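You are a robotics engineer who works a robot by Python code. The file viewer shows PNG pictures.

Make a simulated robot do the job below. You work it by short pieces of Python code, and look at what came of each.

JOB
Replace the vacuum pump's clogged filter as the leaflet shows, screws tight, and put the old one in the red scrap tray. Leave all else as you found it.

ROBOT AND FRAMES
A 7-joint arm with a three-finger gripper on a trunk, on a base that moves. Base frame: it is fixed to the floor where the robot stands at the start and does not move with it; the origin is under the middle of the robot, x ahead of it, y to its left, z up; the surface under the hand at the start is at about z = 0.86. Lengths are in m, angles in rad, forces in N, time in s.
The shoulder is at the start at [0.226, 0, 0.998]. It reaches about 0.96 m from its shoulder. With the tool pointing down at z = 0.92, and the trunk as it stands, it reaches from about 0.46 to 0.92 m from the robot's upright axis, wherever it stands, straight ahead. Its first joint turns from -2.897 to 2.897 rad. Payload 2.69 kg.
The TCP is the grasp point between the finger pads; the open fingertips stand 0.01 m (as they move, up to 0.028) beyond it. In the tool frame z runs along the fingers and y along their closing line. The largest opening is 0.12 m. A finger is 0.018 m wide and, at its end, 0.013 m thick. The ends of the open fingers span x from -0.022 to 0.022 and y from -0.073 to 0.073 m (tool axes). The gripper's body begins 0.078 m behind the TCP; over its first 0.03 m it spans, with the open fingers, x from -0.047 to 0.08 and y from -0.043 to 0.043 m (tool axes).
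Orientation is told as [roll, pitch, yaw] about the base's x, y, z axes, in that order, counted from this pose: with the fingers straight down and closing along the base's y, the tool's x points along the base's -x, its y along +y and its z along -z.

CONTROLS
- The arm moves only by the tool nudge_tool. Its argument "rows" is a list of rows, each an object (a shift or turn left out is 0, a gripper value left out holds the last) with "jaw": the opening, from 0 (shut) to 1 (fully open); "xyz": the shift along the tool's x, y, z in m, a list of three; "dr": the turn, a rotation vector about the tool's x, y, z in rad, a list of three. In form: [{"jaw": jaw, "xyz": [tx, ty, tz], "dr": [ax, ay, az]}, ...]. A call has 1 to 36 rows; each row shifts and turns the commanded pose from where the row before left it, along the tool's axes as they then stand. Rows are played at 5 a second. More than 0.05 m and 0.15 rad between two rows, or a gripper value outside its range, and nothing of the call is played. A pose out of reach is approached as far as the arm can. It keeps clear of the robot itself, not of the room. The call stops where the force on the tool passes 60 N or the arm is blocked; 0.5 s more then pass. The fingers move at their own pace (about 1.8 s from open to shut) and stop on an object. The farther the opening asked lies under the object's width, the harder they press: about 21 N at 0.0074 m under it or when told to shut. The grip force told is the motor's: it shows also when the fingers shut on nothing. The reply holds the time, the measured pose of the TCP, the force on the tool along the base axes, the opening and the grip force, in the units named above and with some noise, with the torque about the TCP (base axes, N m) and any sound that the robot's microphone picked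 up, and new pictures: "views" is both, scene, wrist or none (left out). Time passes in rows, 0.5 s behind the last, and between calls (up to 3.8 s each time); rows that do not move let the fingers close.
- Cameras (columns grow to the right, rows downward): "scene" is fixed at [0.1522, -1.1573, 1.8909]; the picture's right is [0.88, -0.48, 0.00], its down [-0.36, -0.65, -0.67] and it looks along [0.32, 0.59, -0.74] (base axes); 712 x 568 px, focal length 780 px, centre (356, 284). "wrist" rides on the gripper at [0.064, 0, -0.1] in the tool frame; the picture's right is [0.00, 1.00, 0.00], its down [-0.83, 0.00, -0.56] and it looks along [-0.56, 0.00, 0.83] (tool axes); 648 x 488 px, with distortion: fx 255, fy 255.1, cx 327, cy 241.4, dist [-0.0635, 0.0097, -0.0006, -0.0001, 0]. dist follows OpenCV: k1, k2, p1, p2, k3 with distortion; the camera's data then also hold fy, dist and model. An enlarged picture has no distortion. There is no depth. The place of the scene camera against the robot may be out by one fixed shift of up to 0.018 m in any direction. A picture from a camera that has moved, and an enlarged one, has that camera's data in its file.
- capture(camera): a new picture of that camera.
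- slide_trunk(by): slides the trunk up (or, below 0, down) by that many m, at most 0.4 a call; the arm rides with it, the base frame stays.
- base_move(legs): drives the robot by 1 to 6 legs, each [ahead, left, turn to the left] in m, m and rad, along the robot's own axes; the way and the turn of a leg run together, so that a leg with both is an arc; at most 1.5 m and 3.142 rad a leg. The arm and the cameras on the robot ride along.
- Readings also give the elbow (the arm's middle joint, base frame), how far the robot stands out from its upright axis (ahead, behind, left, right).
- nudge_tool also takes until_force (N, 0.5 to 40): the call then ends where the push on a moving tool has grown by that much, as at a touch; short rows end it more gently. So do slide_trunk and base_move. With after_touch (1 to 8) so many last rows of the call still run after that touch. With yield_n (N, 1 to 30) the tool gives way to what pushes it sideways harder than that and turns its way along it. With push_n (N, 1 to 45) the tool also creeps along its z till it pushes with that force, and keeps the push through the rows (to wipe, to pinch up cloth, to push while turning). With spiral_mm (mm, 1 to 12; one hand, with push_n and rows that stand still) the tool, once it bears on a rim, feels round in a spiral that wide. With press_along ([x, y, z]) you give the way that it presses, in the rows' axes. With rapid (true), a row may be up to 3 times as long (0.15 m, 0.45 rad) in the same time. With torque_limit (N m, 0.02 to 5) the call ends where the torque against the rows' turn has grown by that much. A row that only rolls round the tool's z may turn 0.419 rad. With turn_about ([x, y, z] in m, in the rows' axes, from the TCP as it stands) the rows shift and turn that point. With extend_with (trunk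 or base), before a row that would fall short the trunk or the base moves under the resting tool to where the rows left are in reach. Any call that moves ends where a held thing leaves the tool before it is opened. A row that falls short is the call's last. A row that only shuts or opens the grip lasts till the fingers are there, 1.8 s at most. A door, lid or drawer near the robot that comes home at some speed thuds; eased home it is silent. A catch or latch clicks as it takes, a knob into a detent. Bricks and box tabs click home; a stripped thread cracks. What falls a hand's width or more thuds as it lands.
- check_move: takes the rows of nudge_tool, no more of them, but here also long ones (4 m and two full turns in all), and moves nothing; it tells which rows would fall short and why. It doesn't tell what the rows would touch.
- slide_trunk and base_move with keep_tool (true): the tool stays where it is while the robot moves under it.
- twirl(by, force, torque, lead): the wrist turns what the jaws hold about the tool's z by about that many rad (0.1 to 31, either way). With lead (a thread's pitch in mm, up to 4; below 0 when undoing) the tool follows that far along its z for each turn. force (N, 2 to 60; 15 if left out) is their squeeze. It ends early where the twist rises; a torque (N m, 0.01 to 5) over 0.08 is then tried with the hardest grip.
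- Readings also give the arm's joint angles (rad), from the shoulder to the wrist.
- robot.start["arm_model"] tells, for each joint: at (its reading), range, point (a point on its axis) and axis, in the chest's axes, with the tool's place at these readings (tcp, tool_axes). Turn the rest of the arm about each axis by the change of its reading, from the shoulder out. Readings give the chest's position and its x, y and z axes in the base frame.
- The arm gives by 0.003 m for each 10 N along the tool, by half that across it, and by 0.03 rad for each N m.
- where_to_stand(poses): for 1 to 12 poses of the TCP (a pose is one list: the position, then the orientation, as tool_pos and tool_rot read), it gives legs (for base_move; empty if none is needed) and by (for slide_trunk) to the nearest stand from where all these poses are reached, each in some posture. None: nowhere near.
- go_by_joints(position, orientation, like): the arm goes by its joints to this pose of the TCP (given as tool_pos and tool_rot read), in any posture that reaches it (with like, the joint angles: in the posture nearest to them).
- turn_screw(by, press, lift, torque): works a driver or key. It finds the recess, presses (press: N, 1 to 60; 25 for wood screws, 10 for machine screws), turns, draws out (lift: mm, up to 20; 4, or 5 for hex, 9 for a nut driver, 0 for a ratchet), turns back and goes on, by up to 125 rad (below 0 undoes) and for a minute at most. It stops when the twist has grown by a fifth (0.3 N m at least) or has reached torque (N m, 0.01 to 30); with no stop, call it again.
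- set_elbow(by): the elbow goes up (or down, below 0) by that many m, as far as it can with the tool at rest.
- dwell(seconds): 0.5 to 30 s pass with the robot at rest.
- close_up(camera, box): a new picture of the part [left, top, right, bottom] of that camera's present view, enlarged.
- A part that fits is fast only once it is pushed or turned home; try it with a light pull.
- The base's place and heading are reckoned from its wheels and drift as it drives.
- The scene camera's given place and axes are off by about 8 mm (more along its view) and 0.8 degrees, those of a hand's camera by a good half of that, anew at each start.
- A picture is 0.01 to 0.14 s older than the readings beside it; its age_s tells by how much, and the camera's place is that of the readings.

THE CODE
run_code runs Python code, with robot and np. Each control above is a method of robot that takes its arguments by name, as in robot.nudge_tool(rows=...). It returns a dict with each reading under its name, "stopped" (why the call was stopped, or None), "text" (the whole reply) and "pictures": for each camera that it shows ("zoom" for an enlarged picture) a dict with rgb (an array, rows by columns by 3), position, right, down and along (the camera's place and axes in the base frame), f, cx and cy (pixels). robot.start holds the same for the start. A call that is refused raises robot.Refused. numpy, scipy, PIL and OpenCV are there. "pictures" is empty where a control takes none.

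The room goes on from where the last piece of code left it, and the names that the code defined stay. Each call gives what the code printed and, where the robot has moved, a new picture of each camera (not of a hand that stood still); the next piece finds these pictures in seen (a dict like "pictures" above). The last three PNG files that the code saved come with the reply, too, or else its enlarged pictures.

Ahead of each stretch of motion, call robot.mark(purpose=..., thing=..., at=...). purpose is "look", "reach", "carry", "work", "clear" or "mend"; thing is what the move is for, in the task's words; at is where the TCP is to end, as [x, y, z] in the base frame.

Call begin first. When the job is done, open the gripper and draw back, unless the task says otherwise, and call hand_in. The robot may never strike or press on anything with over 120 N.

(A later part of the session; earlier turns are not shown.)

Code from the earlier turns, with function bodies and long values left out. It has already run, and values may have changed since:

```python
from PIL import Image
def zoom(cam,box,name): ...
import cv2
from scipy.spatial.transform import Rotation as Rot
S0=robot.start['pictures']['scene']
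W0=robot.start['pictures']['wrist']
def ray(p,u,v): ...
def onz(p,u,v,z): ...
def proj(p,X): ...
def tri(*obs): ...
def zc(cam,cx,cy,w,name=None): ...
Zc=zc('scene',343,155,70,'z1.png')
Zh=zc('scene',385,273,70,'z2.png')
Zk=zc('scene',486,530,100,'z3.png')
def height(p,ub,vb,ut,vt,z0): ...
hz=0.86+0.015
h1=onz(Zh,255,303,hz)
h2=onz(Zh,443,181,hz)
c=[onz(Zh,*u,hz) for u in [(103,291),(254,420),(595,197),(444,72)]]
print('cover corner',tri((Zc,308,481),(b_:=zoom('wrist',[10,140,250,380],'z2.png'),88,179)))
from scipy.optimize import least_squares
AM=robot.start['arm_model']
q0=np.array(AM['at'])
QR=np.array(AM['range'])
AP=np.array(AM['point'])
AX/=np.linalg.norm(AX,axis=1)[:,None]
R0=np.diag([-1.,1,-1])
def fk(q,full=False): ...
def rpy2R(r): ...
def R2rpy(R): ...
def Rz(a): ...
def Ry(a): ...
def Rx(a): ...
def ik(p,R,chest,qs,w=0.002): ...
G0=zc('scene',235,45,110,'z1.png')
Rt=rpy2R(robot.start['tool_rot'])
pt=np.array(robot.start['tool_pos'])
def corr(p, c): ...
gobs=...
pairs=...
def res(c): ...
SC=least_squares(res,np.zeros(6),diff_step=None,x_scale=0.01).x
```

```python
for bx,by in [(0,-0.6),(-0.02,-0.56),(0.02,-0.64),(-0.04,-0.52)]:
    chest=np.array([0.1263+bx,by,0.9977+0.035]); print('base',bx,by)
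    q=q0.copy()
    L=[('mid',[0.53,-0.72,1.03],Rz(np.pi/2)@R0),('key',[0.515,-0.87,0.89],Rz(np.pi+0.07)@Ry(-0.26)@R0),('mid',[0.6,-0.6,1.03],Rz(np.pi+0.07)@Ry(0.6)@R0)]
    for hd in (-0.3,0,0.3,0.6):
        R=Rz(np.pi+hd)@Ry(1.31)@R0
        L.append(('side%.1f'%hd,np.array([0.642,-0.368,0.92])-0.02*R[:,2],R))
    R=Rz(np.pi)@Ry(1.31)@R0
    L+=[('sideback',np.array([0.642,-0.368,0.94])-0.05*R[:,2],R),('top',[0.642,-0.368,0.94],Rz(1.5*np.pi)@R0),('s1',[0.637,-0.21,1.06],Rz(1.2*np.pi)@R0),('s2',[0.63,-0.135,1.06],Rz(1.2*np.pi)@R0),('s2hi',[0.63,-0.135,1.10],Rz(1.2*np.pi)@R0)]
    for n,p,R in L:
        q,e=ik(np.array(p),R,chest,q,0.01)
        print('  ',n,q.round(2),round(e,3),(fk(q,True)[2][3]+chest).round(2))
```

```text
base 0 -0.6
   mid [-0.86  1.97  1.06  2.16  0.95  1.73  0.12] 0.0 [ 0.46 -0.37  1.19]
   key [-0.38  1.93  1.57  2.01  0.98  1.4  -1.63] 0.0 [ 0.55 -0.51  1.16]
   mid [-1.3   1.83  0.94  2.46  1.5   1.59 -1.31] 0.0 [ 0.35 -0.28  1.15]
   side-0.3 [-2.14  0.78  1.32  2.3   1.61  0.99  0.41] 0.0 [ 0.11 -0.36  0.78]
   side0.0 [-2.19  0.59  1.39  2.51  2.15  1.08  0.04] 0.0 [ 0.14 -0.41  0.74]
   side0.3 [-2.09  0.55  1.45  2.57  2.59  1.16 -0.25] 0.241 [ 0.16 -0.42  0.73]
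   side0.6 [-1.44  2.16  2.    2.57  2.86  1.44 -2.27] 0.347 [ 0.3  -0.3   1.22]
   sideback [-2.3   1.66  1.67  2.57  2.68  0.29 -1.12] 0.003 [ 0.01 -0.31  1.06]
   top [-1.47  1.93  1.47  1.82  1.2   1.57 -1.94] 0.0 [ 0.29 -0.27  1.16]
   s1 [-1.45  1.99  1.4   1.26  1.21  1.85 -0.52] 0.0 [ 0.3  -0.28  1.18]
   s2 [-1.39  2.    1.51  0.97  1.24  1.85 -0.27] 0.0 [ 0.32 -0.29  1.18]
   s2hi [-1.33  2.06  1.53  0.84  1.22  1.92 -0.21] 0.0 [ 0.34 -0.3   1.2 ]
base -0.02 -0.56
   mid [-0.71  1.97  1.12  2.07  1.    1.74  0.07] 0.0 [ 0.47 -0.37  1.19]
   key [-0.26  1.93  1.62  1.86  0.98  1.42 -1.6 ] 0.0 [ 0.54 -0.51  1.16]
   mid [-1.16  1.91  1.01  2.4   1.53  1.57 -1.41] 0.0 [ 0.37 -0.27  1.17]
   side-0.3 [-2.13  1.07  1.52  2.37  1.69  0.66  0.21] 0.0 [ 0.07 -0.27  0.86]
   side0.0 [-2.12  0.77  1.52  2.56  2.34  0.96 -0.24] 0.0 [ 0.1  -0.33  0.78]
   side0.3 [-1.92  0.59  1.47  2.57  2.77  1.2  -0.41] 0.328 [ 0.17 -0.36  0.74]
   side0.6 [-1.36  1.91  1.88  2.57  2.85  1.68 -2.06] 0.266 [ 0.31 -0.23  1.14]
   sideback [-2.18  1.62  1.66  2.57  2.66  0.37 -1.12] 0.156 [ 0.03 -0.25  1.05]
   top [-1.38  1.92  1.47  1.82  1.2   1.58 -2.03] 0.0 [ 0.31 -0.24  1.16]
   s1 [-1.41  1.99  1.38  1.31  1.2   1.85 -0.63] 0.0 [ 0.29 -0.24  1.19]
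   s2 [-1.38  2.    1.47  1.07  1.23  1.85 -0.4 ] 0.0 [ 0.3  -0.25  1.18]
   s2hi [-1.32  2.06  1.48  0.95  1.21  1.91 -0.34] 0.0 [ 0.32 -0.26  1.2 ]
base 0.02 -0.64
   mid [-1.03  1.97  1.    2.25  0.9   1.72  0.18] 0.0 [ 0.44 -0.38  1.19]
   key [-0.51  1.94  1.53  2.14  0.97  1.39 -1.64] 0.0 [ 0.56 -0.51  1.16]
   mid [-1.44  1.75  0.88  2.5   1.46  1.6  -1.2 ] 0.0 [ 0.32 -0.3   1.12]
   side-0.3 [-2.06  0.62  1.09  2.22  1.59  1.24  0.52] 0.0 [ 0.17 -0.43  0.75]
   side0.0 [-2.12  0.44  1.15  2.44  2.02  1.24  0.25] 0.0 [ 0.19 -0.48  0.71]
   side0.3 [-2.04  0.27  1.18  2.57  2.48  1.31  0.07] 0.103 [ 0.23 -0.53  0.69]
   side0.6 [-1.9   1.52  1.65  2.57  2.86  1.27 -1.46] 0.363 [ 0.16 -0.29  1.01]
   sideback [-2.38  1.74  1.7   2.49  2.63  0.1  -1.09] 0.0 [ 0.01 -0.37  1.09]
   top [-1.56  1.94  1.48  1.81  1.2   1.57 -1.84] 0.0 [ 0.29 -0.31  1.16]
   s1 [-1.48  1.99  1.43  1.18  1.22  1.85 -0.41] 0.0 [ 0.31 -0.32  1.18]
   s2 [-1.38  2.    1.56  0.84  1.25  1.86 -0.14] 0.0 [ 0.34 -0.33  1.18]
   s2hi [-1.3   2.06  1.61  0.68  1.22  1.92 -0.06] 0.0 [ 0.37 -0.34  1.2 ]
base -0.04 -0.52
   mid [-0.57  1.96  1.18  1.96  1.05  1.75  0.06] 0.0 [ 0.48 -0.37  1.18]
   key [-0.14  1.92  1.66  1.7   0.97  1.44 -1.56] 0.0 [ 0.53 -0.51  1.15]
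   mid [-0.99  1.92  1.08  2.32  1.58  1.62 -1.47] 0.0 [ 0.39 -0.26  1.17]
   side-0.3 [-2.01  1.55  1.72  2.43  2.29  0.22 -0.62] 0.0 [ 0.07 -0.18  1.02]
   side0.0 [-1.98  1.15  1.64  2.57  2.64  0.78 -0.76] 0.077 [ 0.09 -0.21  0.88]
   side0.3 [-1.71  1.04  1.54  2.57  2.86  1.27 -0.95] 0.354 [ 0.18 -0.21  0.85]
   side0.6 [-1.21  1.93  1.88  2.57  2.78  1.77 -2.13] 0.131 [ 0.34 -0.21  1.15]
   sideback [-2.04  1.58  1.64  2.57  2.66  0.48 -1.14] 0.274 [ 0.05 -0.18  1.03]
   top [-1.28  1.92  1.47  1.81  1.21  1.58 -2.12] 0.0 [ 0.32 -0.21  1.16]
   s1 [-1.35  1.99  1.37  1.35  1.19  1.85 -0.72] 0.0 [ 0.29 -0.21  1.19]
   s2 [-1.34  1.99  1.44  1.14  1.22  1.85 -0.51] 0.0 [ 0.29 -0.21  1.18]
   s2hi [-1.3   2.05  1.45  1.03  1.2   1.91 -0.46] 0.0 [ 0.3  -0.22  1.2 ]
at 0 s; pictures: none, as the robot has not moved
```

```python
from scipy.spatial.transform import Slerp, RotationSpline
from scipy.interpolate import CubicSpline, PchipInterpolator
chest=np.array([0.1263-0.14,-0.58,0.9977]); q=q0.copy()
L=[('mid',[0.47,-0.72,1.03],Rz(np.pi/2)@R0),('key',[0.515,-0.87,0.89],Rz(np.pi+0.07)@Ry(-0.26)@R0),('mid',[0.56,-0.6,1.03],Rz(np.pi+0.07)@Ry(0.6)@R0)]
for hd in (-0.2,0.1,0.3):
    R=Rz(np.pi+hd)@Ry(1.31)@R0; L.append(('side%.1f'%hd,np.array([0.60,-0.378,0.92])-0.02*R[:,2],R))
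L+=[('top',[0.60,-0.378,0.94],Rz(1.5*np.pi)@R0)]
for n,p,R in L:
    q,e=ik(np.array(p),R,chest,q,0.01); print('  ',n,q.round(2),round(e,3),(fk(q,True)[2][3]+chest).round(2))
LAST=robot.start
def upd(r,show=True):
    global LAST
    LAST=r
    if show: print(r['text'])
    return r
def pose(r=None):
    r=r or LAST
    return np.array(r['tool_pos'],float),rpy2R(r['tool_rot'])
robot.mark(purpose='reach',thing='hex key',at=[0.515,-0.87,0.89])
r=upd(robot.base_move(legs=[[-0.056,-0.232,0]]))
P1=pose(); W1=robot.capture(camera='wrist')['pictures']['wrist']
```

```text
mid [-0.71  2.01  1.15  1.85  1.02  1.81  0.27] 0.0 [ 0.35 -0.39  1.16]
   key [-0.23  1.92  1.64  1.48  0.96  1.6  -1.3 ] 0.0 [ 0.42 -0.54  1.12]
   mid [-1.1   1.92  1.08  2.13  1.57  1.56 -1.19] 0.0 [ 0.27 -0.3   1.14]
   side-0.2 [-1.87  1.34  1.5   2.26  2.05  0.49 -0.36] 0.0 [ 0.02 -0.23  0.92]
   side0.1 [-1.76  1.1   1.42  2.41  2.61  0.96 -0.75] 0.0 [ 0.06 -0.26  0.84]
   side0.3 [-1.65  1.13  1.45  2.46  2.86  1.22 -1.  ] 0.004 [ 0.1  -0.25  0.85]
   top [-1.14  1.79  1.35  1.48  1.37  1.81 -1.96] 0.0 [ 0.26 -0.28  1.08]
clock: 2.5
tool_pos: [0.5011, -0.1729, 1.0713]
tool_rot: [-0.001, 0.0, -0.002]
wrist_force: [0.7, -0.6, -0.1]
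ft_torque: [-0.01, 0.03, 0.02]
gripper_width: 0.12
grasp_force: 0.1
joint angles: [-1.293, 1.962, 0.923, 1.972, 0.915, 1.944, 2.203]
elbow: [0.2882, 0.0756, 1.1553]
trunk travel left (down, up): [-0.575, 0.038]
robot x, y, heading: [-0.056, -0.2287, -0.003]
stands out: [0.608, 0.306, 0.376, 0.306]
chest position: [0.07, -0.2275, 0.9975]
chest axes: [[1.0, -0.0013, -0.0002], [0.0013, 1.0, -0.0004], [0.0002, 0.0004, 1.0]]
at 2 s; pictures: scene, wrist
```

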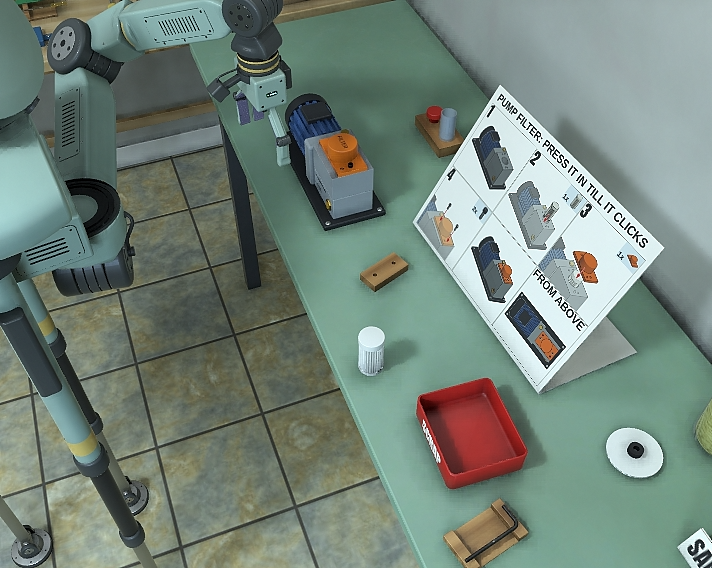

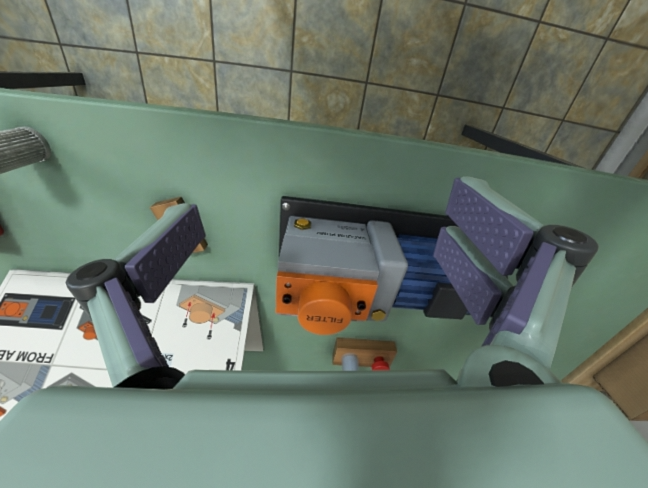

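```python
Wc1=zc('wrist',326,300,120,'z1.png')
G1=zc('scene',255,110,130,'z2.png')
Wf_r=zc('wrist',490,250,200,'z3.png')
Wf_l=zc('wrist',150,250,200)
Wp1=zc('wrist',320,230,120)
print({k:v for k,v in Wc1.items() if k!='rgb'})
```

```text
{'position': array([ 0.438 , -0.1723,  1.1706]), 'right': array([-0.0013,  1.    , -0.0012]), 'down': array([0.8301, 0.0018, 0.5575]), 'along': array([ 0.5575, -0.0003, -0.8301]), 'f': 1357.1, 'cx': 329.3, 'cy': -72.3, 'age_s': 0.11}
at 2 s; pictures: z1.png, z2.png, z3.png
```

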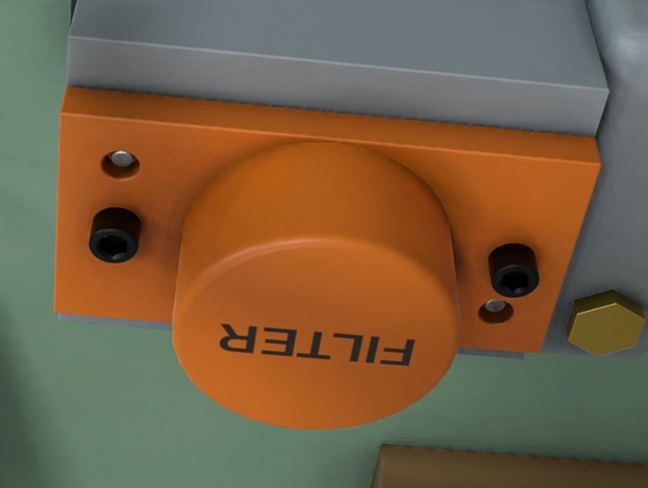

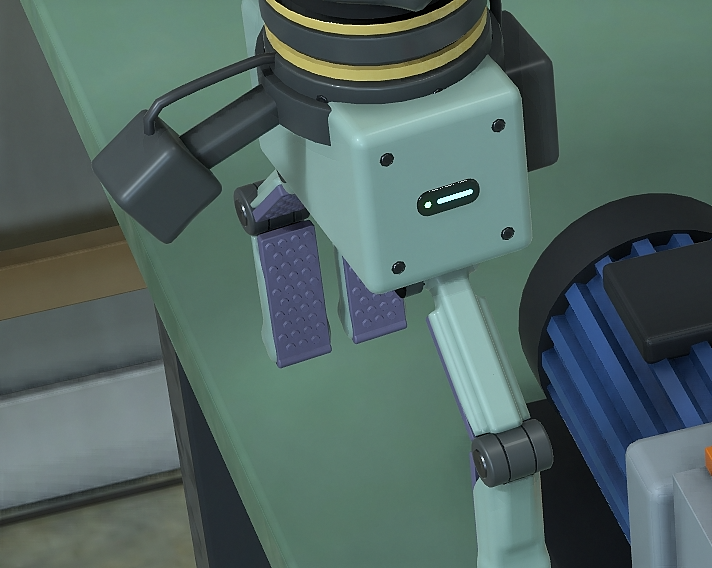

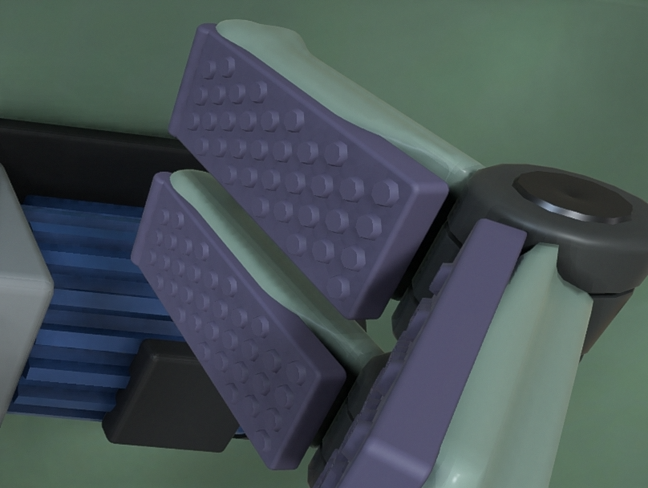

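```python
r=upd(robot.base_move(legs=[[-0.094,-0.36,0]]))
P2=pose(); W2=robot.capture(camera='wrist')['pictures']['wrist']
Image.fromarray(cv2.resize(Wf_l['rgb'],None,fx=1,fy=1)).save('z1.png')
```

```text
clock: 5.7
tool_pos: [0.41, -0.5315, 1.0706]
tool_rot: [-0.001, 0.0, 0.0]
wrist_force: [-0.8, -0.9, 0.0]
ft_torque: [0.02, -0.05, -0.02]
gripper_width: 0.12
grasp_force: 0.1
joint angles: [-1.293, 1.962, 0.923, 1.972, 0.915, 1.944, 2.201]
elbow: [0.1944, -0.2814, 1.1531]
trunk travel left (down, up): [-0.575, 0.038]
robot x, y, heading: [-0.1514, -0.5887, -0.002]
stands out: [0.608, 0.306, 0.376, 0.306]
chest position: [-0.0231, -0.5883, 0.9981]
chest axes: [[1.0, 0.0008, 0.0002], [-0.0008, 1.0, 0.0004], [-0.0002, -0.0004, 1.0]]
at 6 s; pictures: scene, wrist, z1.png
```

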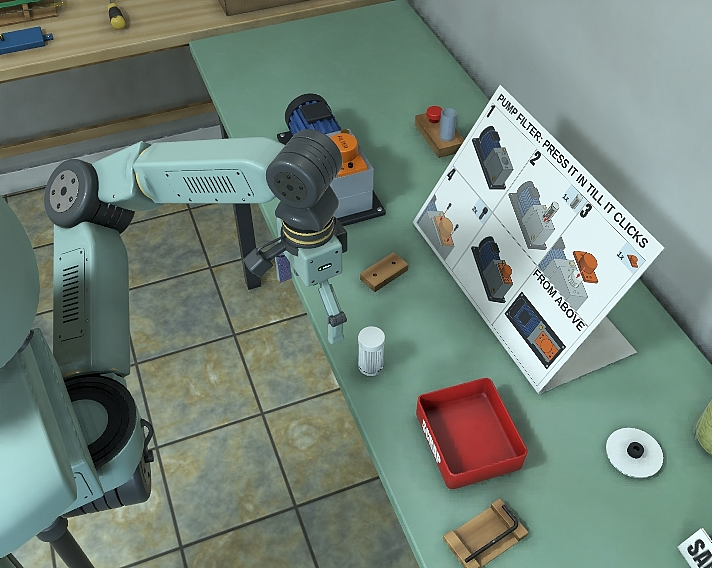

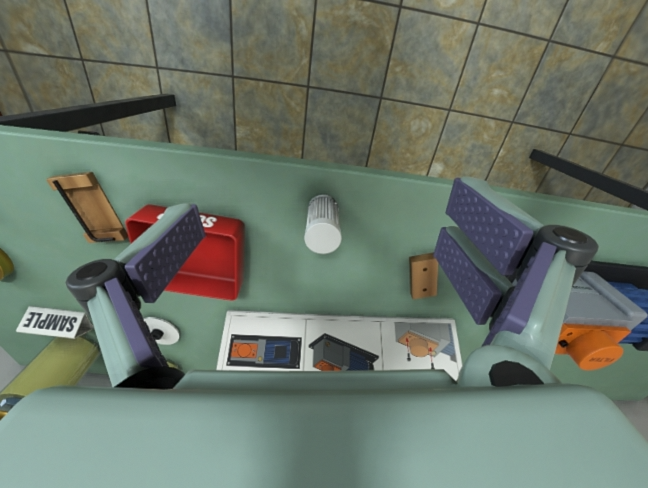

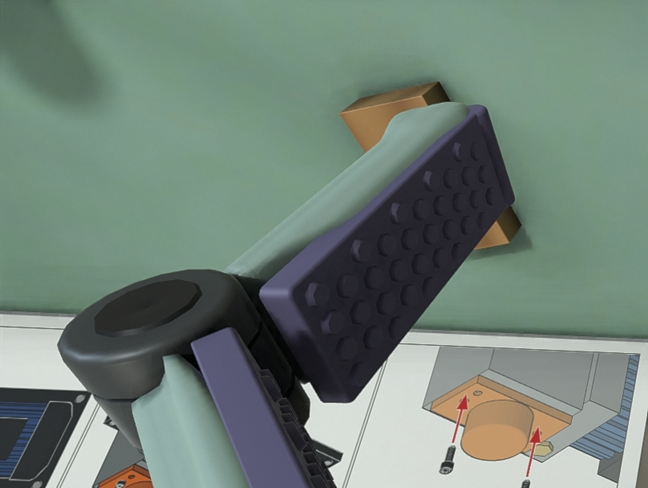

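```python
for i in range(4):
    r=robot.capture(camera='wrist'); p=r['pictures']['wrist']
    print(r.get('tool_pos'),r.get('tool_rot'),p['position'],p['right'],p['along'],r.get('clock'))
print(r.keys())
Wh2=zc('wrist',424,276,110,'z1.png')
Wk2=zc('wrist',90,207,120,'z2.png')
G2=zc('scene',308,290,150,'z3.png')
Wn2=zc('wrist',323,225,110)
Wc2=zc('wrist',590,340,110)
```

```text
None None [ 0.3449 -0.5316  1.1713] [-0.0041  1.      0.0024] [ 0.5565  0.0043 -0.8308] None
None None [ 0.3449 -0.5316  1.1713] [-0.0041  1.      0.0024] [ 0.5565  0.0043 -0.8308] None
None None [ 0.3449 -0.5316  1.1713] [-0.0041  1.      0.0024] [ 0.5565  0.0043 -0.8308] None
None None [ 0.3449 -0.5316  1.1713] [-0.0041  1.      0.0024] [ 0.5565  0.0043 -0.8308] None
dict_keys(['stopped', 'text', 'taken', 'pictures'])
at 6 s; pictures: z1.png, z2.png, z3.png
```

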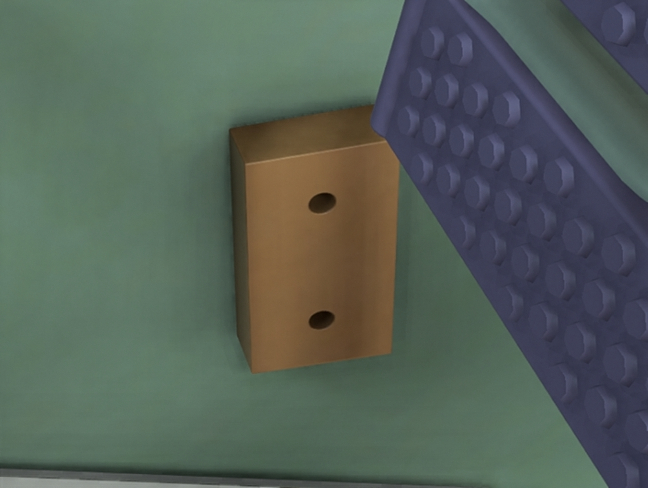

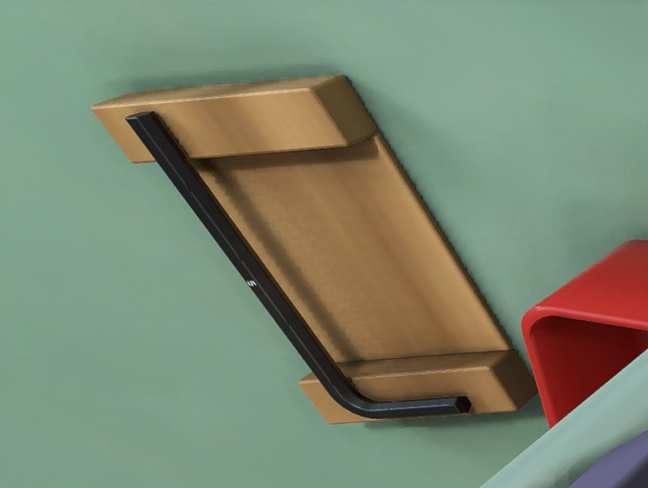

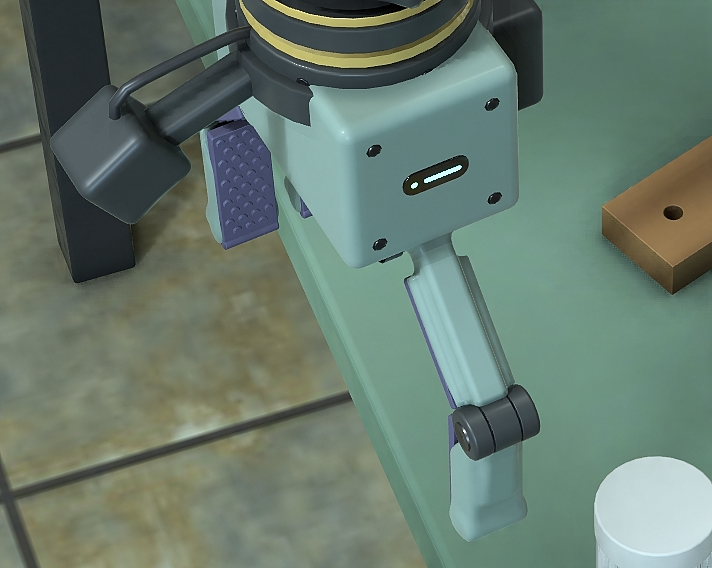

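```python
from scipy.sparse import lil_matrix
ang=np.arctan2(0.5562,0.8311)
CM_p=np.array([0.064,0,-0.1]); CM_R=np.array([[0,1,0],[-np.cos(ang),0,-np.sin(ang)],[-np.sin(ang),0,np.cos(ang)]]).T  # cols right,down,along
def camR(p):
    M=np.array([p['right'],p['down'],p['along']]).T; U,_,V=np.linalg.svd(M); return U@V
SHOTS={};OBS=[];WP={};TP={};PRI=[]
def shot(name,P,stand,wp=None):
    p,R=P
    if wp is not None:
        Rc=camR(wp)@CM_R.T; pc=np.array(wp['position'])-Rc@CM_p
        R=Rot.from_matrix([R,Rc]).mean().as_matrix(); p=(p+pc)/2
    SHOTS[name]=dict(p=p,R=R,stand=stand)
def ob(pic,cam,sh,sig=1.5,**pts):
    for n,(u,v) in pts.items():
        o,d=ray(pic,u,v); dc=np.array([d@pic['right'],d@pic['down'],d@pic['along']])
        OBS.append(dict(cam=cam,shot=sh,pt=n,xy=dc[:2]/dc[2],sig=np.hypot(sig/pic['f'],0.0004 if cam=='w' else 0.00008)))
SP=np.array(S0['position']);SR=camR(S0)
EST=dict(sc=SC.copy(),wm=np.zeros(6),st={},sh={})
def rv(v): return Rot.from_rotvec(v).as_matrix()
def toolw(E,sh):
    S=SHOTS[sh]; d=E['sh'].get(sh,np.zeros(6)); p=S['p']+d[3:]; R=rv(d[:3])@S['R']
    return o2w(E,S['stand'],p,R)
PIV=np.array([0.55,-0.4,0])
def o2w(E,st,p,R=np.eye(3)):
    s=E['st'].get(st,np.zeros(3)); Z=Rz(s[2]); return Z@(p-PIV)+PIV+[s[0],s[1],0],Z@R
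def w2o(st,p,E=None):
    s=(E or EST)['st'].get(st,np.zeros(3)); return Rz(-s[2])@(np.array(p)-PIV-[s[0],s[1],0])+PIV
def camw(E,cam,T):
    if cam=='s': return SP+E['sc'][3:],rv(E['sc'][:3])@SR
    p,R=T; return p+R@(CM_p+E['wm'][3:]),R@rv(E['wm'][:3])@CM_R
def ba(verbose=True):
    used={o['pt'] for o in OBS}
    wn=[n for n in WP if n in used];tn=[n for n in TP if n in used];sn=list(SHOTS);stn=sorted({S['stand'] for S in SHOTS.values()}-{0})
    x0=np.concatenate([EST['sc'],EST['wm']]+[EST['st'].get(s,np.zeros(3)) for s in stn]+[EST['sh'].get(s,np.zeros(6)) for s in sn]+[WP[n] for n in wn]+[TP[n]['x'] for n in tn])
    def un(x):
        E=dict(sc=x[:6],wm=x[6:12],st={},sh={},w={},t={});i=12
        for s in stn:E['st'][s]=x[i:i+3];i+=3
        for s in sn:E['sh'][s]=x[i:i+6];i+=6
        for s in wn:E['w'][s]=x[i:i+3];i+=3
        for s in tn:E['t'][s]=x[i:i+3];i+=3
        return E
    def f(x):
        E=un(x);T={s:toolw(E,s) for s in sn};r=[];C={}
        cs=camw(E,'s',None)
        for o in OBS:
            if o['cam']=='s': c,R=cs
            else:
                if o['shot'] not in C: C[o['shot']]=camw(E,'w',T[o['shot']])
                c,R=C[o['shot']]
            X=E['w'][o['pt']] if o['pt'] in E['w'] else T[o['shot']][0]+T[o['shot']][1]@E['t'][o['pt']]
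            Y=(X-c)@R; r.append((Y[:2]/Y[2]-o['xy'])/o['sig'])
        r+= [E['sc'][:3]/0.01,E['sc'][3:]/0.015,E['wm'][:3]/0.006,E['wm'][3:]/0.004]
        for s in stn:r.append(E['st'][s]/[0.008,0.008,0.01])
        for s in sn:r.append(E['sh'][s]/np.array([.0015,.0015,.0015,.0005,.0005,.0005]))
        for n in tn:r.append((E['t'][n]-TP[n]['x0'])/TP[n]['sig'])
        for n in wn:r.append((E['w'][n]-WP[n])/0.3)
        for g in PRI:r.append(np.atleast_1d(g(E)))
        return np.concatenate(r)
    s=least_squares(f,x0,x_scale=0.001,loss='soft_l1',f_scale=2.0,max_nfev=30)
    E=un(s.x);EST.update({k:E[k] for k in('sc','wm','st','sh')});WP.update(E['w'])
    for n in tn:TP[n]['x']=E['t'][n]
    e=np.linalg.norm(s.fun[:2*len(OBS)].reshape(-1,2),axis=1)
    if verbose:
        print('rms',e.std().round(2),e.mean().round(2),'sc',E['sc'],'wm',E['wm'],'st',E['st'])
        print('bad',[(o['cam'],o['shot'],o['pt'],round(x,1)) for o,x in zip(OBS,e) if x>3])
def tp(n,x,sig): TP[n]=dict(x=np.array(x,float),x0=np.array(x,float),sig=np.array(sig,float))
for n,x in dict(f1a=(0.0215,0.06,0.01),f1b=(0.0045,0.06,0.01),f2a=(-0.0045,0.06,0.01),f2b=(-0.0215,0.06,0.01),tha=(0.0085,-0.06,0.01),thb=(-0.0085,-0.06,0.01)).items(): tp(n,x,[.0005,.0007,.001])
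for n,x in dict(b1=(0.017,-0.043,-0.115),b2=(-0.017,-0.043,-0.115),b3=(0.017,-0.043,-0.075),b4=(-0.017,-0.043,-0.075),led=(0.006,-0.043,-0.095)).items(): tp(n,x,[.01,.01,.02])
shot('s0',pose(robot.start),0,W0);shot('s1',P1,1,W1);shot('s2',P2,2,W2)
ob(G0,'s','s0',2,f1a=(264,325),f1b=(321,310),f2a=(346,303),f2b=(402,287));ob(G0,'s','s0',1,b1=(362.5,50),b2=(480,18),b3=(377.5,173),b4=(494,141),led=(407.5,103.5))
ob(G1,'s','s1',2,f1a=(279,366),f1b=(331,350),f2a=(355,343),f2b=(407,327));ob(G1,'s','s1',1,b1=(387,159.5),b2=(498.5,125.5),b3=(398.5,267.5),b4=(508,233),led=(428,204.5))
ob(G2,'s','s2',2,f1a=(224,248),f1b=(278,228));ob(G2,'s','s2',1,b1=(374,150.5),b2=(492,104),b3=(379.5,245),b4=(494,198),led=(414.5,185.5))
ob(Wf_r,'w','s1',2,f1a=(200,26),f1b=(169,133),f2a=(155,174),f2b=(131,258));ob(Wf_l,'w','s1',2,tha=(484,107),thb=(515,200))
def wp(**k):
    for n,x in k.items(): WP[n]=np.array(x,float)
wp(h1=(.6,-.378,.875),h2=(.642,-.368,.875),hA=(.58,-.36,.875),hB=(.587,-.4,.875),hC=(.66,-.385,.875),hD=(.655,-.345,.875),hBb=(.587,-.4,.86),
   sc1=(.637,-.21,.987),dw1=(.622,-.213,.98),cA=(.609,-.223,.98),cB=(.66,-.23,.98),cD=(.62,-.12,.98),gA=(.6,-.23,.972),
   k5=(.5,-.87,.877),ktip=(.458,-.874,.875),ksh=(.546,-.833,.875),rA=(.45,-.84,.872),rB=(.466,-.84,.872),rC=(.55,-.825,.872),rD=(.55,-.88,.872),rE=(.535,-.88,.872),rF=(.535,-.825,.872))
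ob(Zh,'s',None,1.5,h1=(255,303),h2=(443.5,181),hA=(103,291),hB=(254,420),hC=(595,197),hD=(444,72),hBb=(253,479))
ob(Wh2,'w','s2',1.5,h1=(322,202.5),h2=(321.5,319.5),hB=(246,164),hC=(252,373),hD=(391,353),hBb=(229,129))
ob(Zc,'s',None,1.5,sc1=(433,375),dw1=(348,423),cA=(308,481),cB=(605,405),cD=(112,131),gA=(245,531))
ob(Wc1,'w','s1',1.5,sc1=(114,244),dw1=(120.5,164),cA=(61,113),cB=(54,312),cD=(601,164),gA=(70,36))
ob(b_,'w','s0',1.5,cA=(88,179),dw1=(125,203),h2=(56,140))
ob(Zk,'s',None,2,k5=(409,379),rA=(52,340),rB=(118,298),rC=(456,73),rD=(656,313),rE=(596,354),rF=(394,113))
ob(Wk2,'w','s2',2,k5=(251,283),rA=(311,89),rB=(348,146),rC=(518,411),rD=(331,423),rE=(299,381),rF=(488,368))
ba()
for n in WP: print(n,WP[n],w2o(2,WP[n]))
for n in TP: print(n,TP[n]['x'])
```

```text
rms 0.16 0.23 sc [-0.0097  0.0046  0.0028 -0.0128  0.0021 -0.0101] wm [-0.0021  0.0001 -0.0007 -0.0032  0.002   0.0009] st {1: array([0.0015, 0.0001, 0.0004]), 2: array([0.0024, 0.002 , 0.0009])}
bad []
h1 [ 0.5981 -0.3779  0.8774] [ 0.5957 -0.38    0.8774]
h2 [ 0.6406 -0.3688  0.8775] [ 0.6382 -0.3708  0.8775]
hA [ 0.5782 -0.3604  0.8739] [ 0.5758 -0.3624  0.8739]
hB [ 0.5852 -0.4005  0.877 ] [ 0.5828 -0.4025  0.877 ]
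hC [ 0.6618 -0.3843  0.8774] [ 0.6594 -0.3864  0.8774]
hD [ 0.654  -0.3459  0.877 ] [ 0.6517 -0.348   0.877 ]
hBb [ 0.5851 -0.4009  0.8622] [ 0.5827 -0.4029  0.8622]
sc1 [ 0.6395 -0.2118  0.9856] [ 0.6373 -0.2138  0.9856]
dw1 [ 0.6237 -0.21    0.98  ] [ 0.6215 -0.2121  0.98  ]
cA [ 0.6109 -0.2199  0.9796] [ 0.6086 -0.2219  0.9796]
cB [ 0.6653 -0.2272  0.9801] [ 0.6631 -0.2293  0.9801]
cD [ 0.6238 -0.1182  0.9799] [ 0.6217 -0.1203  0.9799]
gA [ 0.5991 -0.2183  0.9717] [ 0.5969 -0.2203  0.9717]
k5 [ 0.5027 -0.8678  0.8792] [ 0.4998 -0.8697  0.8792]
ktip [ 0.458 -0.874  0.875] [ 0.4552 -0.8759  0.875 ]
ksh [ 0.546 -0.833  0.875] [ 0.5432 -0.835   0.875 ]
rA [ 0.4502 -0.8276  0.8729] [ 0.4474 -0.8295  0.8729]
rB [ 0.4656 -0.8266  0.8727] [ 0.4629 -0.8285  0.8727]
rC [ 0.5487 -0.8196  0.8731] [ 0.5459 -0.8216  0.8731]
rD [ 0.5532 -0.8778  0.8736] [ 0.5504 -0.8798  0.8736]
rE [ 0.5383 -0.879   0.8737] [ 0.5355 -0.8809  0.8737]
rF [ 0.533  -0.8209  0.8737] [ 0.5303 -0.8228  0.8737]
f1a [0.0217 0.0601 0.0099]
f1b [0.0041 0.0599 0.0099]
f2a [-0.0042  0.06    0.0103]
f2b [-0.0216  0.06    0.0101]
tha [ 0.0087 -0.0603  0.01  ]
thb [-0.0087 -0.0599  0.0097]
b1 [ 0.0161 -0.0411 -0.1255]
b2 [-0.0174 -0.0412 -0.1257]
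b3 [ 0.0166 -0.0421 -0.0905]
b4 [-0.0175 -0.0413 -0.0901]
led [ 0.0059 -0.0422 -0.1079]
at 6 s; pictures: none, as the robot has not moved
```

```python
def wpic(pic,sh,E=None):
    E=E or EST; q=dict(pic)
    c,R=camw(E,'s',None) if sh is None else camw(E,'w',toolw(E,sh))
    q.update(position=c,right=R[:,0],down=R[:,1],along=R[:,2]); 
    M=np.array([pic['right'],pic['down'],pic['along']])
    return q
ST=2
def T_odo(sh):
    S=SHOTS[sh]; d=EST['sh'].get(sh,np.zeros(6)); return S['p']+d[3:],rv(d[:3])@S['R']
CMD=list(T_odo('s2')); JAW=1.0
def mkrows(way,vmax=0.04,wmax=0.14,ease=True,start=None,jaw0=None,minrows=1):
    """way: list of (p,R,jaw). Smooth path through them, cut in rows."""
    p0,Rs=start or CMD; j0=JAW if jaw0 is None else jaw0
    P=[np.array(p0)]+[np.array(w[0],float) for w in way]; RR=[Rs]+[w[1] for w in way]; J=[j0]
    for w in way: J.append(J[-1] if len(w)<3 or w[2] is None else w[2])
    d=[max(np.linalg.norm(P[i+1]-P[i])/vmax,Rot.from_matrix(RR[i].T@RR[i+1]).magnitude()/wmax,1e-3) for i in range(len(way))]
    t=np.r_[0,np.cumsum(d)]
    fp=PchipInterpolator(t,np.array(P)); fj=PchipInterpolator(t,J); fr=Slerp(t,Rot.from_matrix(RR))
    s=np.linspace(0,t[-1],400); ps=fp(s); rs=fr(s)
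    c=np.r_[0,np.cumsum(np.maximum(np.maximum(np.linalg.norm(np.diff(ps,axis=0),axis=1)/vmax,(rs[:-1].inv()*rs[1:]).magnitude()/wmax),1e-9))]
    n=max(minrows,int(np.ceil(c[-1]+(1.2 if ease and c[-1]>1.0 else 0))))
    w=np.ones(n)
    if ease and n>=3: w[0]=w[-1]=0.45
    u=np.interp(np.cumsum(w)/w.sum()*c[-1],c,s)
    rows=[];p,R=np.array(p0),Rs;poses=[]
    for x in u:
        pn=fp(x);Rn=fr(min(x,t[-1])).as_matrix()
        rows.append(dict(jaw=float(np.clip(fj(x),0,1)),xyz=[float(v) for v in R.T@(pn-p)],dr=[float(v) for v in Rot.from_matrix(R.T@Rn).as_rotvec()]))
        p,R=pn,Rn;poses.append((p,R))
    return rows,poses
def brief(r):
    p,R=pose(r)
    print('t',r['clock'],'stop',r['stopped'],'pos',p,'rot',r['tool_rot'],'F',r['wrist_force'],'T',r['ft_torque'],'w',r['gripper_width'],'g',r['grasp_force'],'\n q',r['joint angles'],'dev mm',((p-CMD[0])*1000).round(1),'mrad',(Rot.from_matrix(R@CMD[1].T).as_rotvec()*1000).round(1))
    extra=[l for l in r['text'].split('\n') if l.split(':')[0] not in ('clock','tool_pos','tool_rot','wrist_force','ft_torque','gripper_width','grasp_force','joint angles','elbow','trunk travel left (down, up)','robot x, y, heading','stands out','chest position','chest axes')]
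    if extra: print(' ',extra)
def go(way,check=False,still=0,**k):
    global CMD,JAW
    mk={a:k.pop(a) for a in ('vmax','wmax','ease','minrows') if a in k}
    rows,poses=mkrows(way,**mk)
    if check:
        print(len(rows),'rows',robot.check_move(rows=rows[:36])['text']); return
    rows=rows+[dict(xyz=[0,0,0])]*still
    for i in range(0,len(rows),36):
        r=upd(robot.nudge_tool(rows=rows[i:i+36],**k),False)
        if r['stopped']: break
    JAW=rows[len(poses)-1]['jaw']
    CMD=list(pose(r)) if (r['stopped'] or 'push_n' in k or 'yield_n' in k) else list(poses[-1])
    brief(r); return r
def snap(name):
    w=robot.capture(camera='wrist')['pictures']['wrist']; shot(name,pose(),ST,w); return w
Zk_=wpic(Zk,None)
ktip=w2o(ST,onz(Zk_,213,517,0.8765)); k5=w2o(ST,WP['k5']); kb=w2o(ST,onz(Zk_,540,291,0.879)); kt2=w2o(ST,onz(Zk_,225,500,0.879))
print(ktip,k5,kb,kt2,np.arctan2(*(kb-kt2)[1::-1]))
kyaw=np.arctan2(*(kb-kt2)[1::-1]); al=np.radians(12)
Rk=Rz(np.pi+kyaw)@Ry(-al)@R0; print(Rk)
kg=np.array([0.506,k5[1],0.8765])
pre=kg-Rk[:,2]*(0.022+0.06)
way=[((0.47,-0.73,1.04),Rz(1.75)@Ry(-0.08)@R0,0.6),(pre,Rk,0.3)]
go(way,check=True)
```

```text
[ 0.454  -0.8732  0.8765] [ 0.4998 -0.8697  0.8792] [ 0.5316 -0.8672  0.879 ] [ 0.4569 -0.8724  0.879 ] 0.06851508084578886
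[[ 0.9759  0.0685 -0.2074]
 [ 0.067  -0.9977 -0.0142]
 [-0.2079  0.     -0.9781]]
25 rows every row is in reach
at 6 s; pictures: scene, wrist
```

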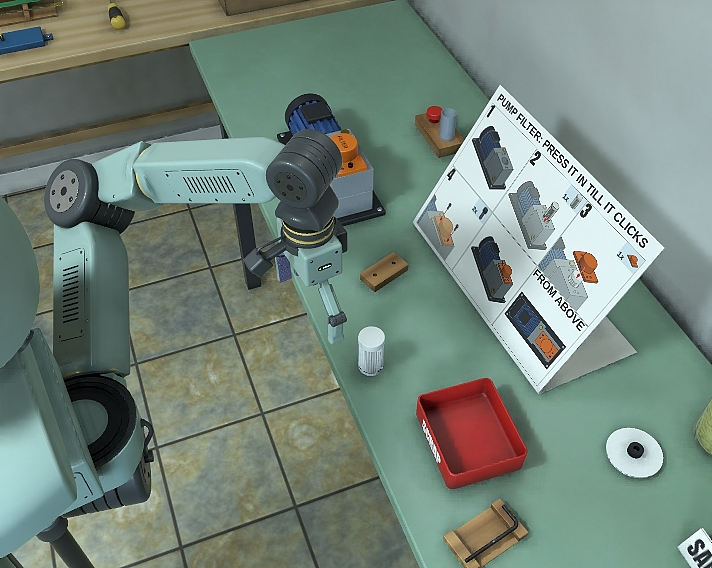

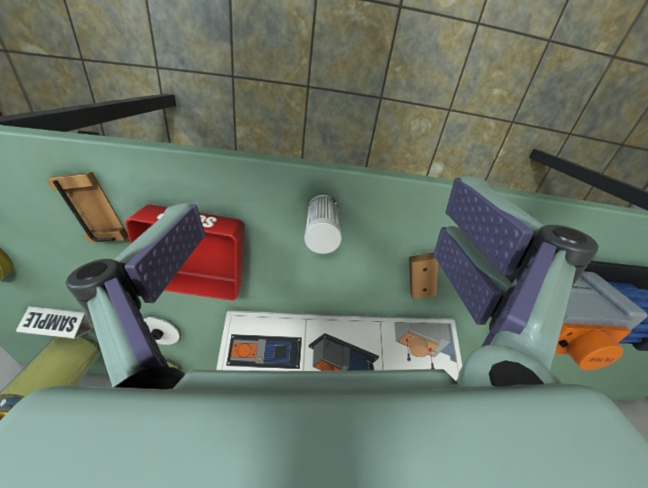

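```python
robot.mark(purpose='reach',thing='hex key',at=[float(v) for v in kg-Rk[:,2]*0.022])
r=go(way)
W3=snap('s3')
uv=proj(wpic(W3,'s3'),WP['k5']);print(uv)
Wk3=zc('wrist',uv[0],uv[1],220,'z1.png')
uv=proj(wpic(S0,None),o2w(EST,ST,CMD[0])[0]);G3=zc('scene',uv[0],uv[1],170,'z2.png')
```

```text
t 11.6 stop None pos [ 0.5214 -0.8674  0.9573] rot [0.002, -0.21, -3.079] F [-0.4, 0.1, 0.5] T [0.0, 0.01, 0.02] w 0.0356 g 0.0 
 q [-0.234, 1.99, 1.559, 1.4, 0.958, 1.714, -1.271] dev mm [-1.6  1.1  0.6] mrad [-2.   0.4 -5.5]
  ["joints allow a turn about the tool's z of: [4.363, -1.745]"]
[324.4588 179.1913]
at 12 s; pictures: scene, wrist, z1.png, z2.png
```

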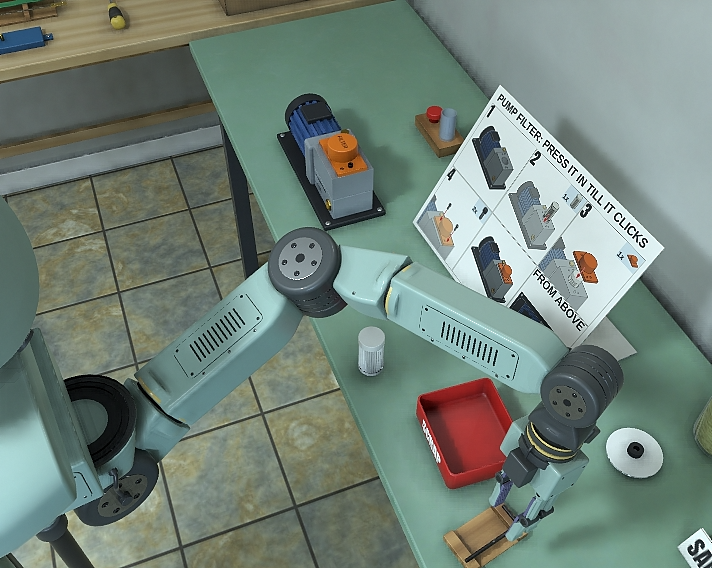

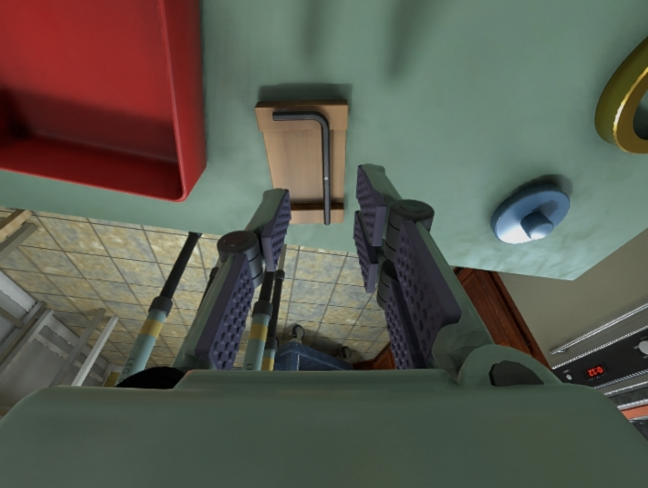

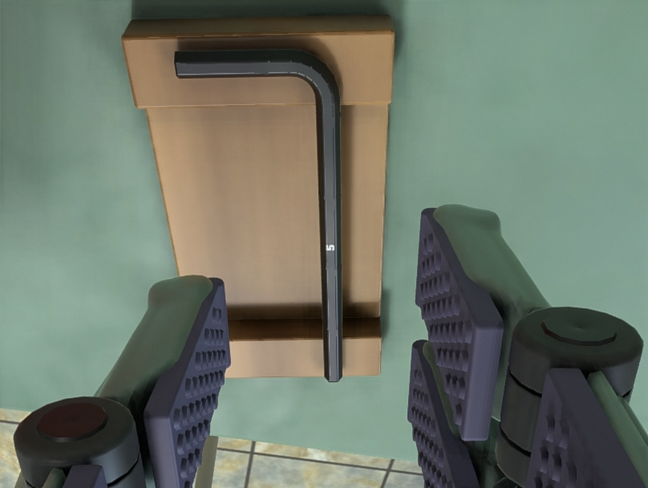

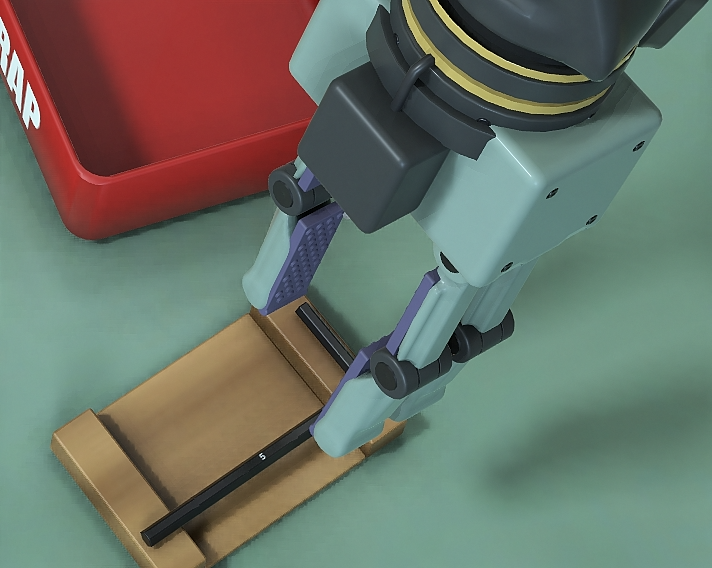

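```python
ob(Wk3,'w','s3',1.5,k5=(330.5,247),rC=(122,38),rD=(394,32),rE=(391,102),rF=(135,106))
wp(rG=(.453,-.885,.874),rH=(.468,-.884,.874),bp=(.535,-.88,.864))
ob(Wk3,'w','s3',1.5,rG=(381,374),rH=(382,338));ob(Wk2,'w','s2',2,rG=(92,108),rH=(132,162))
for n,x in dict(c1=(-0.0168,0.0415,-0.1256),c2=(0.0168,0.0415,-0.1256),c3=(-0.0168,0.0415,-0.0903),c4=(0.0168,0.0415,-0.0903)).items(): tp(n,x,[.0007,.001,.001])
ob(G3,'s','s3',1.5,c1=(553,193),c2=(639,146),c3=(507,267),c4=(592,220))
for n,x in dict(n1a=(0.0217,0.018,0.027),n1b=(0.0042,0.018,0.027),n2a=(-0.0042,0.018,0.027),nta=(0.0087,-0.018,0.027),ntb=(-0.0087,-0.018,0.027)).items(): tp(n,x,[.0003,.001,.004])
ob(Wk3,'w','s3',2,n1a=(421,210),n1b=(416,303),n2a=(413,343),nta=(223,279),ntb=(230,364))
ob(G3,'s','s3',2,ntb=(265,315))
ba()
for n in ('k5','rA','rB','rC','rD','rE','rF','rG','rH'): print(n,w2o(2,WP[n]))
for n in ('n1a','n1b','n2a','nta','ntb'): print(n,TP[n]['x'])
print(EST['sh']['s3'],T_odo('s3')[0]-CMD[0])
K=wpic(Wk3,'s3'); zt=WP['k5'][2]
for n,uv in dict(tip=(333,379),top=(329,110),shortend=(176,66),shortmid=(290,66)).items(): print(n,w2o(2,onz(K,*uv,zt)))
print('base plate', height(wpic(Zk,None),586,380,596,354,0.862))
```

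```text
rms 0.22 0.27 sc [-0.0089  0.0042  0.0001 -0.018  -0.002  -0.0083] wm [-0.0032  0.0002  0.0021 -0.0032  0.0021  0.001 ] st {1: array([ 0.0008, -0.0005,  0.0012]), 2: array([0.0002, 0.0005, 0.0018])}
bad []
k5 [ 0.4993 -0.8711  0.8771]
rA [ 0.4466 -0.8307  0.871 ]
rB [ 0.4621 -0.8297  0.8708]
rC [ 0.5451 -0.823   0.8717]
rD [ 0.5498 -0.8815  0.8717]
rE [ 0.535  -0.8827  0.8717]
rF [ 0.5301 -0.8241  0.8715]
rG [ 0.4516 -0.8898  0.8712]
rH [ 0.4662 -0.8884  0.8715]
n1a [0.0217 0.0178 0.0277]
n1b [0.0042 0.018  0.0276]
n2a [-0.0042  0.0179  0.0277]
nta [ 0.0087 -0.018   0.0285]
ntb [-0.0087 -0.0181  0.0276]
[-0.0001  0.0003  0.      0.0001  0.0001  0.0001] [-0.0013  0.001   0.0011]
tip [ 0.4538 -0.8746  0.8771]
top [ 0.5345 -0.8685  0.8771]
shortend [ 0.5418 -0.8351  0.8771]
shortmid [ 0.5433 -0.8595  0.8771]
base plate (np.float64(0.01190131201902156), array([ 0.5352, -0.8826,  0.862 ]))
at 12 s; pictures: none, as the robot has not moved
```

```python
o,d=ray(K,382,318); X=WP['rH']; t=((X-o)[0])/d[0]; print('plate top',o+t*d)
plate=(o+t*d)[2]
CMD=list(T_odo('s3'))
kyaw=np.arctan2(-0.8685+0.8746,0.5345-0.4538); Rk=Rz(np.pi+kyaw)@Ry(-al)@R0
# lowest finger corner 2 mm over the plate, 4.5 mm from the rib
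low=np.array([0.022,0,0.028]); corner=np.array([0.5285,-0.8711+(0.5285-0.4993)*np.tan(kyaw),plate+0.002])
KG=corner-Rk@low; print(KG, 'key in tool', Rk.T@(np.array([0.4538,-0.8746,0.8743])-KG),Rk.T@(np.array([0.5345,-0.8685,0.8743])-KG))
r=go([(KG-Rk[:,2]*0.012,Rk,0.2),(KG,Rk,0.16)],vmax=0.02)
```

```text
plate top [ 0.4672 -0.8887  0.8619]
[ 0.5128 -0.8701  0.8958] key in tool [-0.0535  0.0001  0.0334] [0.0257 0.0001 0.0165]
t 13.0 stop None pos [ 0.5131 -0.8703  0.8945] rot [0.0, -0.212, -3.071] F [0.0, 0.1, 0.3] T [-0.04, 0.0, 0.03] w 0.0189 g 0.0 
 q [-0.25, 1.922, 1.618, 1.506, 1.014, 1.606, -1.314] dev mm [ 0.3 -0.2 -1.3] mrad [-0.2  2.6 -4.9]
  ["joints allow a turn about the tool's z of: [4.363, -1.745]"]
at 13 s; pictures: scene, wrist
```

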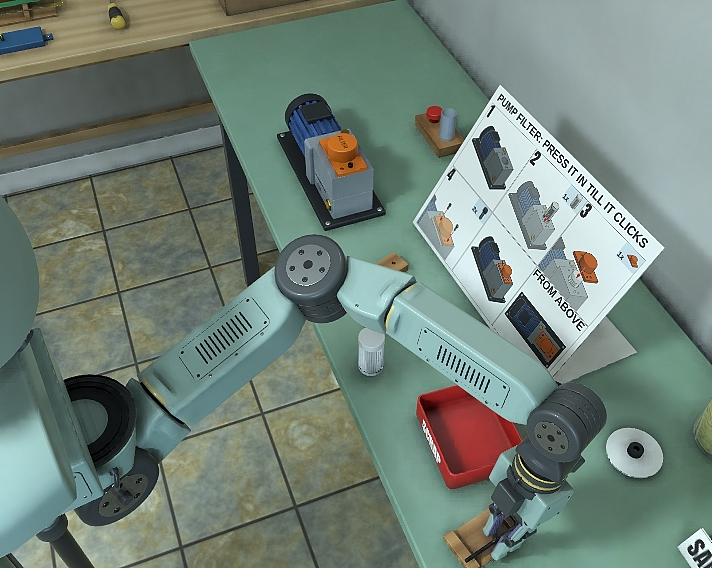

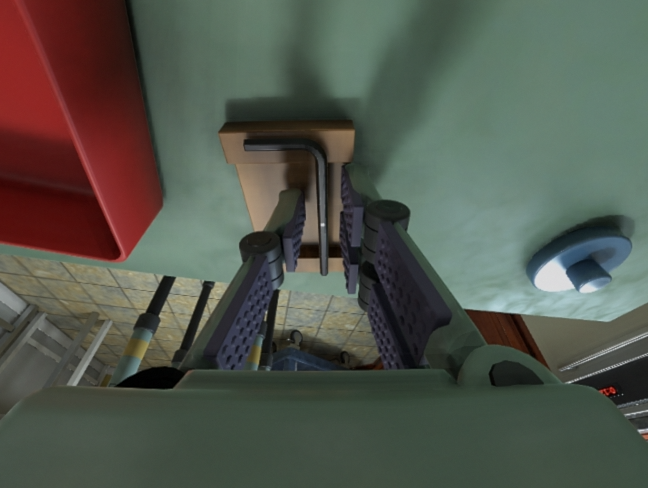

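```python
W4=snap('s4'); Wk4=zc('wrist',300,200,220)
def grip(j,still=0):
    global JAW
    r=upd(robot.nudge_tool(rows=[dict(jaw=j)]+[dict(jaw=j)]*still),False);JAW=j;brief(r);return r
r=grip(0.0)
Wk4b=zc('wrist',300,200,220,'z1.png')
def zs(X,w,name=None):
    uv=proj(wpic(S0,None),o2w(EST,ST,np.array(X,float))[0]);return zc('scene',uv[0],uv[1],w,name)
g=zs(KG+[0,0,-0.01],110,'z2.png')
```

```text
t 13.7 stop None pos [ 0.5131 -0.8703  0.8944] rot [0.0, -0.212, -3.071] F [-0.1, -0.4, 0.7] T [-0.02, 0.02, 0.0] w 0.006 g 20.7 
 q [-0.251, 1.922, 1.618, 1.506, 1.014, 1.606, -1.314] dev mm [ 0.3 -0.2 -1.4] mrad [-0.2  2.6 -4.9]
  ['mean force: [-0.05, 0.17, 0.16]', "joints allow a turn about the tool's z of: [4.363, -1.745]"]
at 14 s; pictures: scene, wrist, z1.png, z2.png
```

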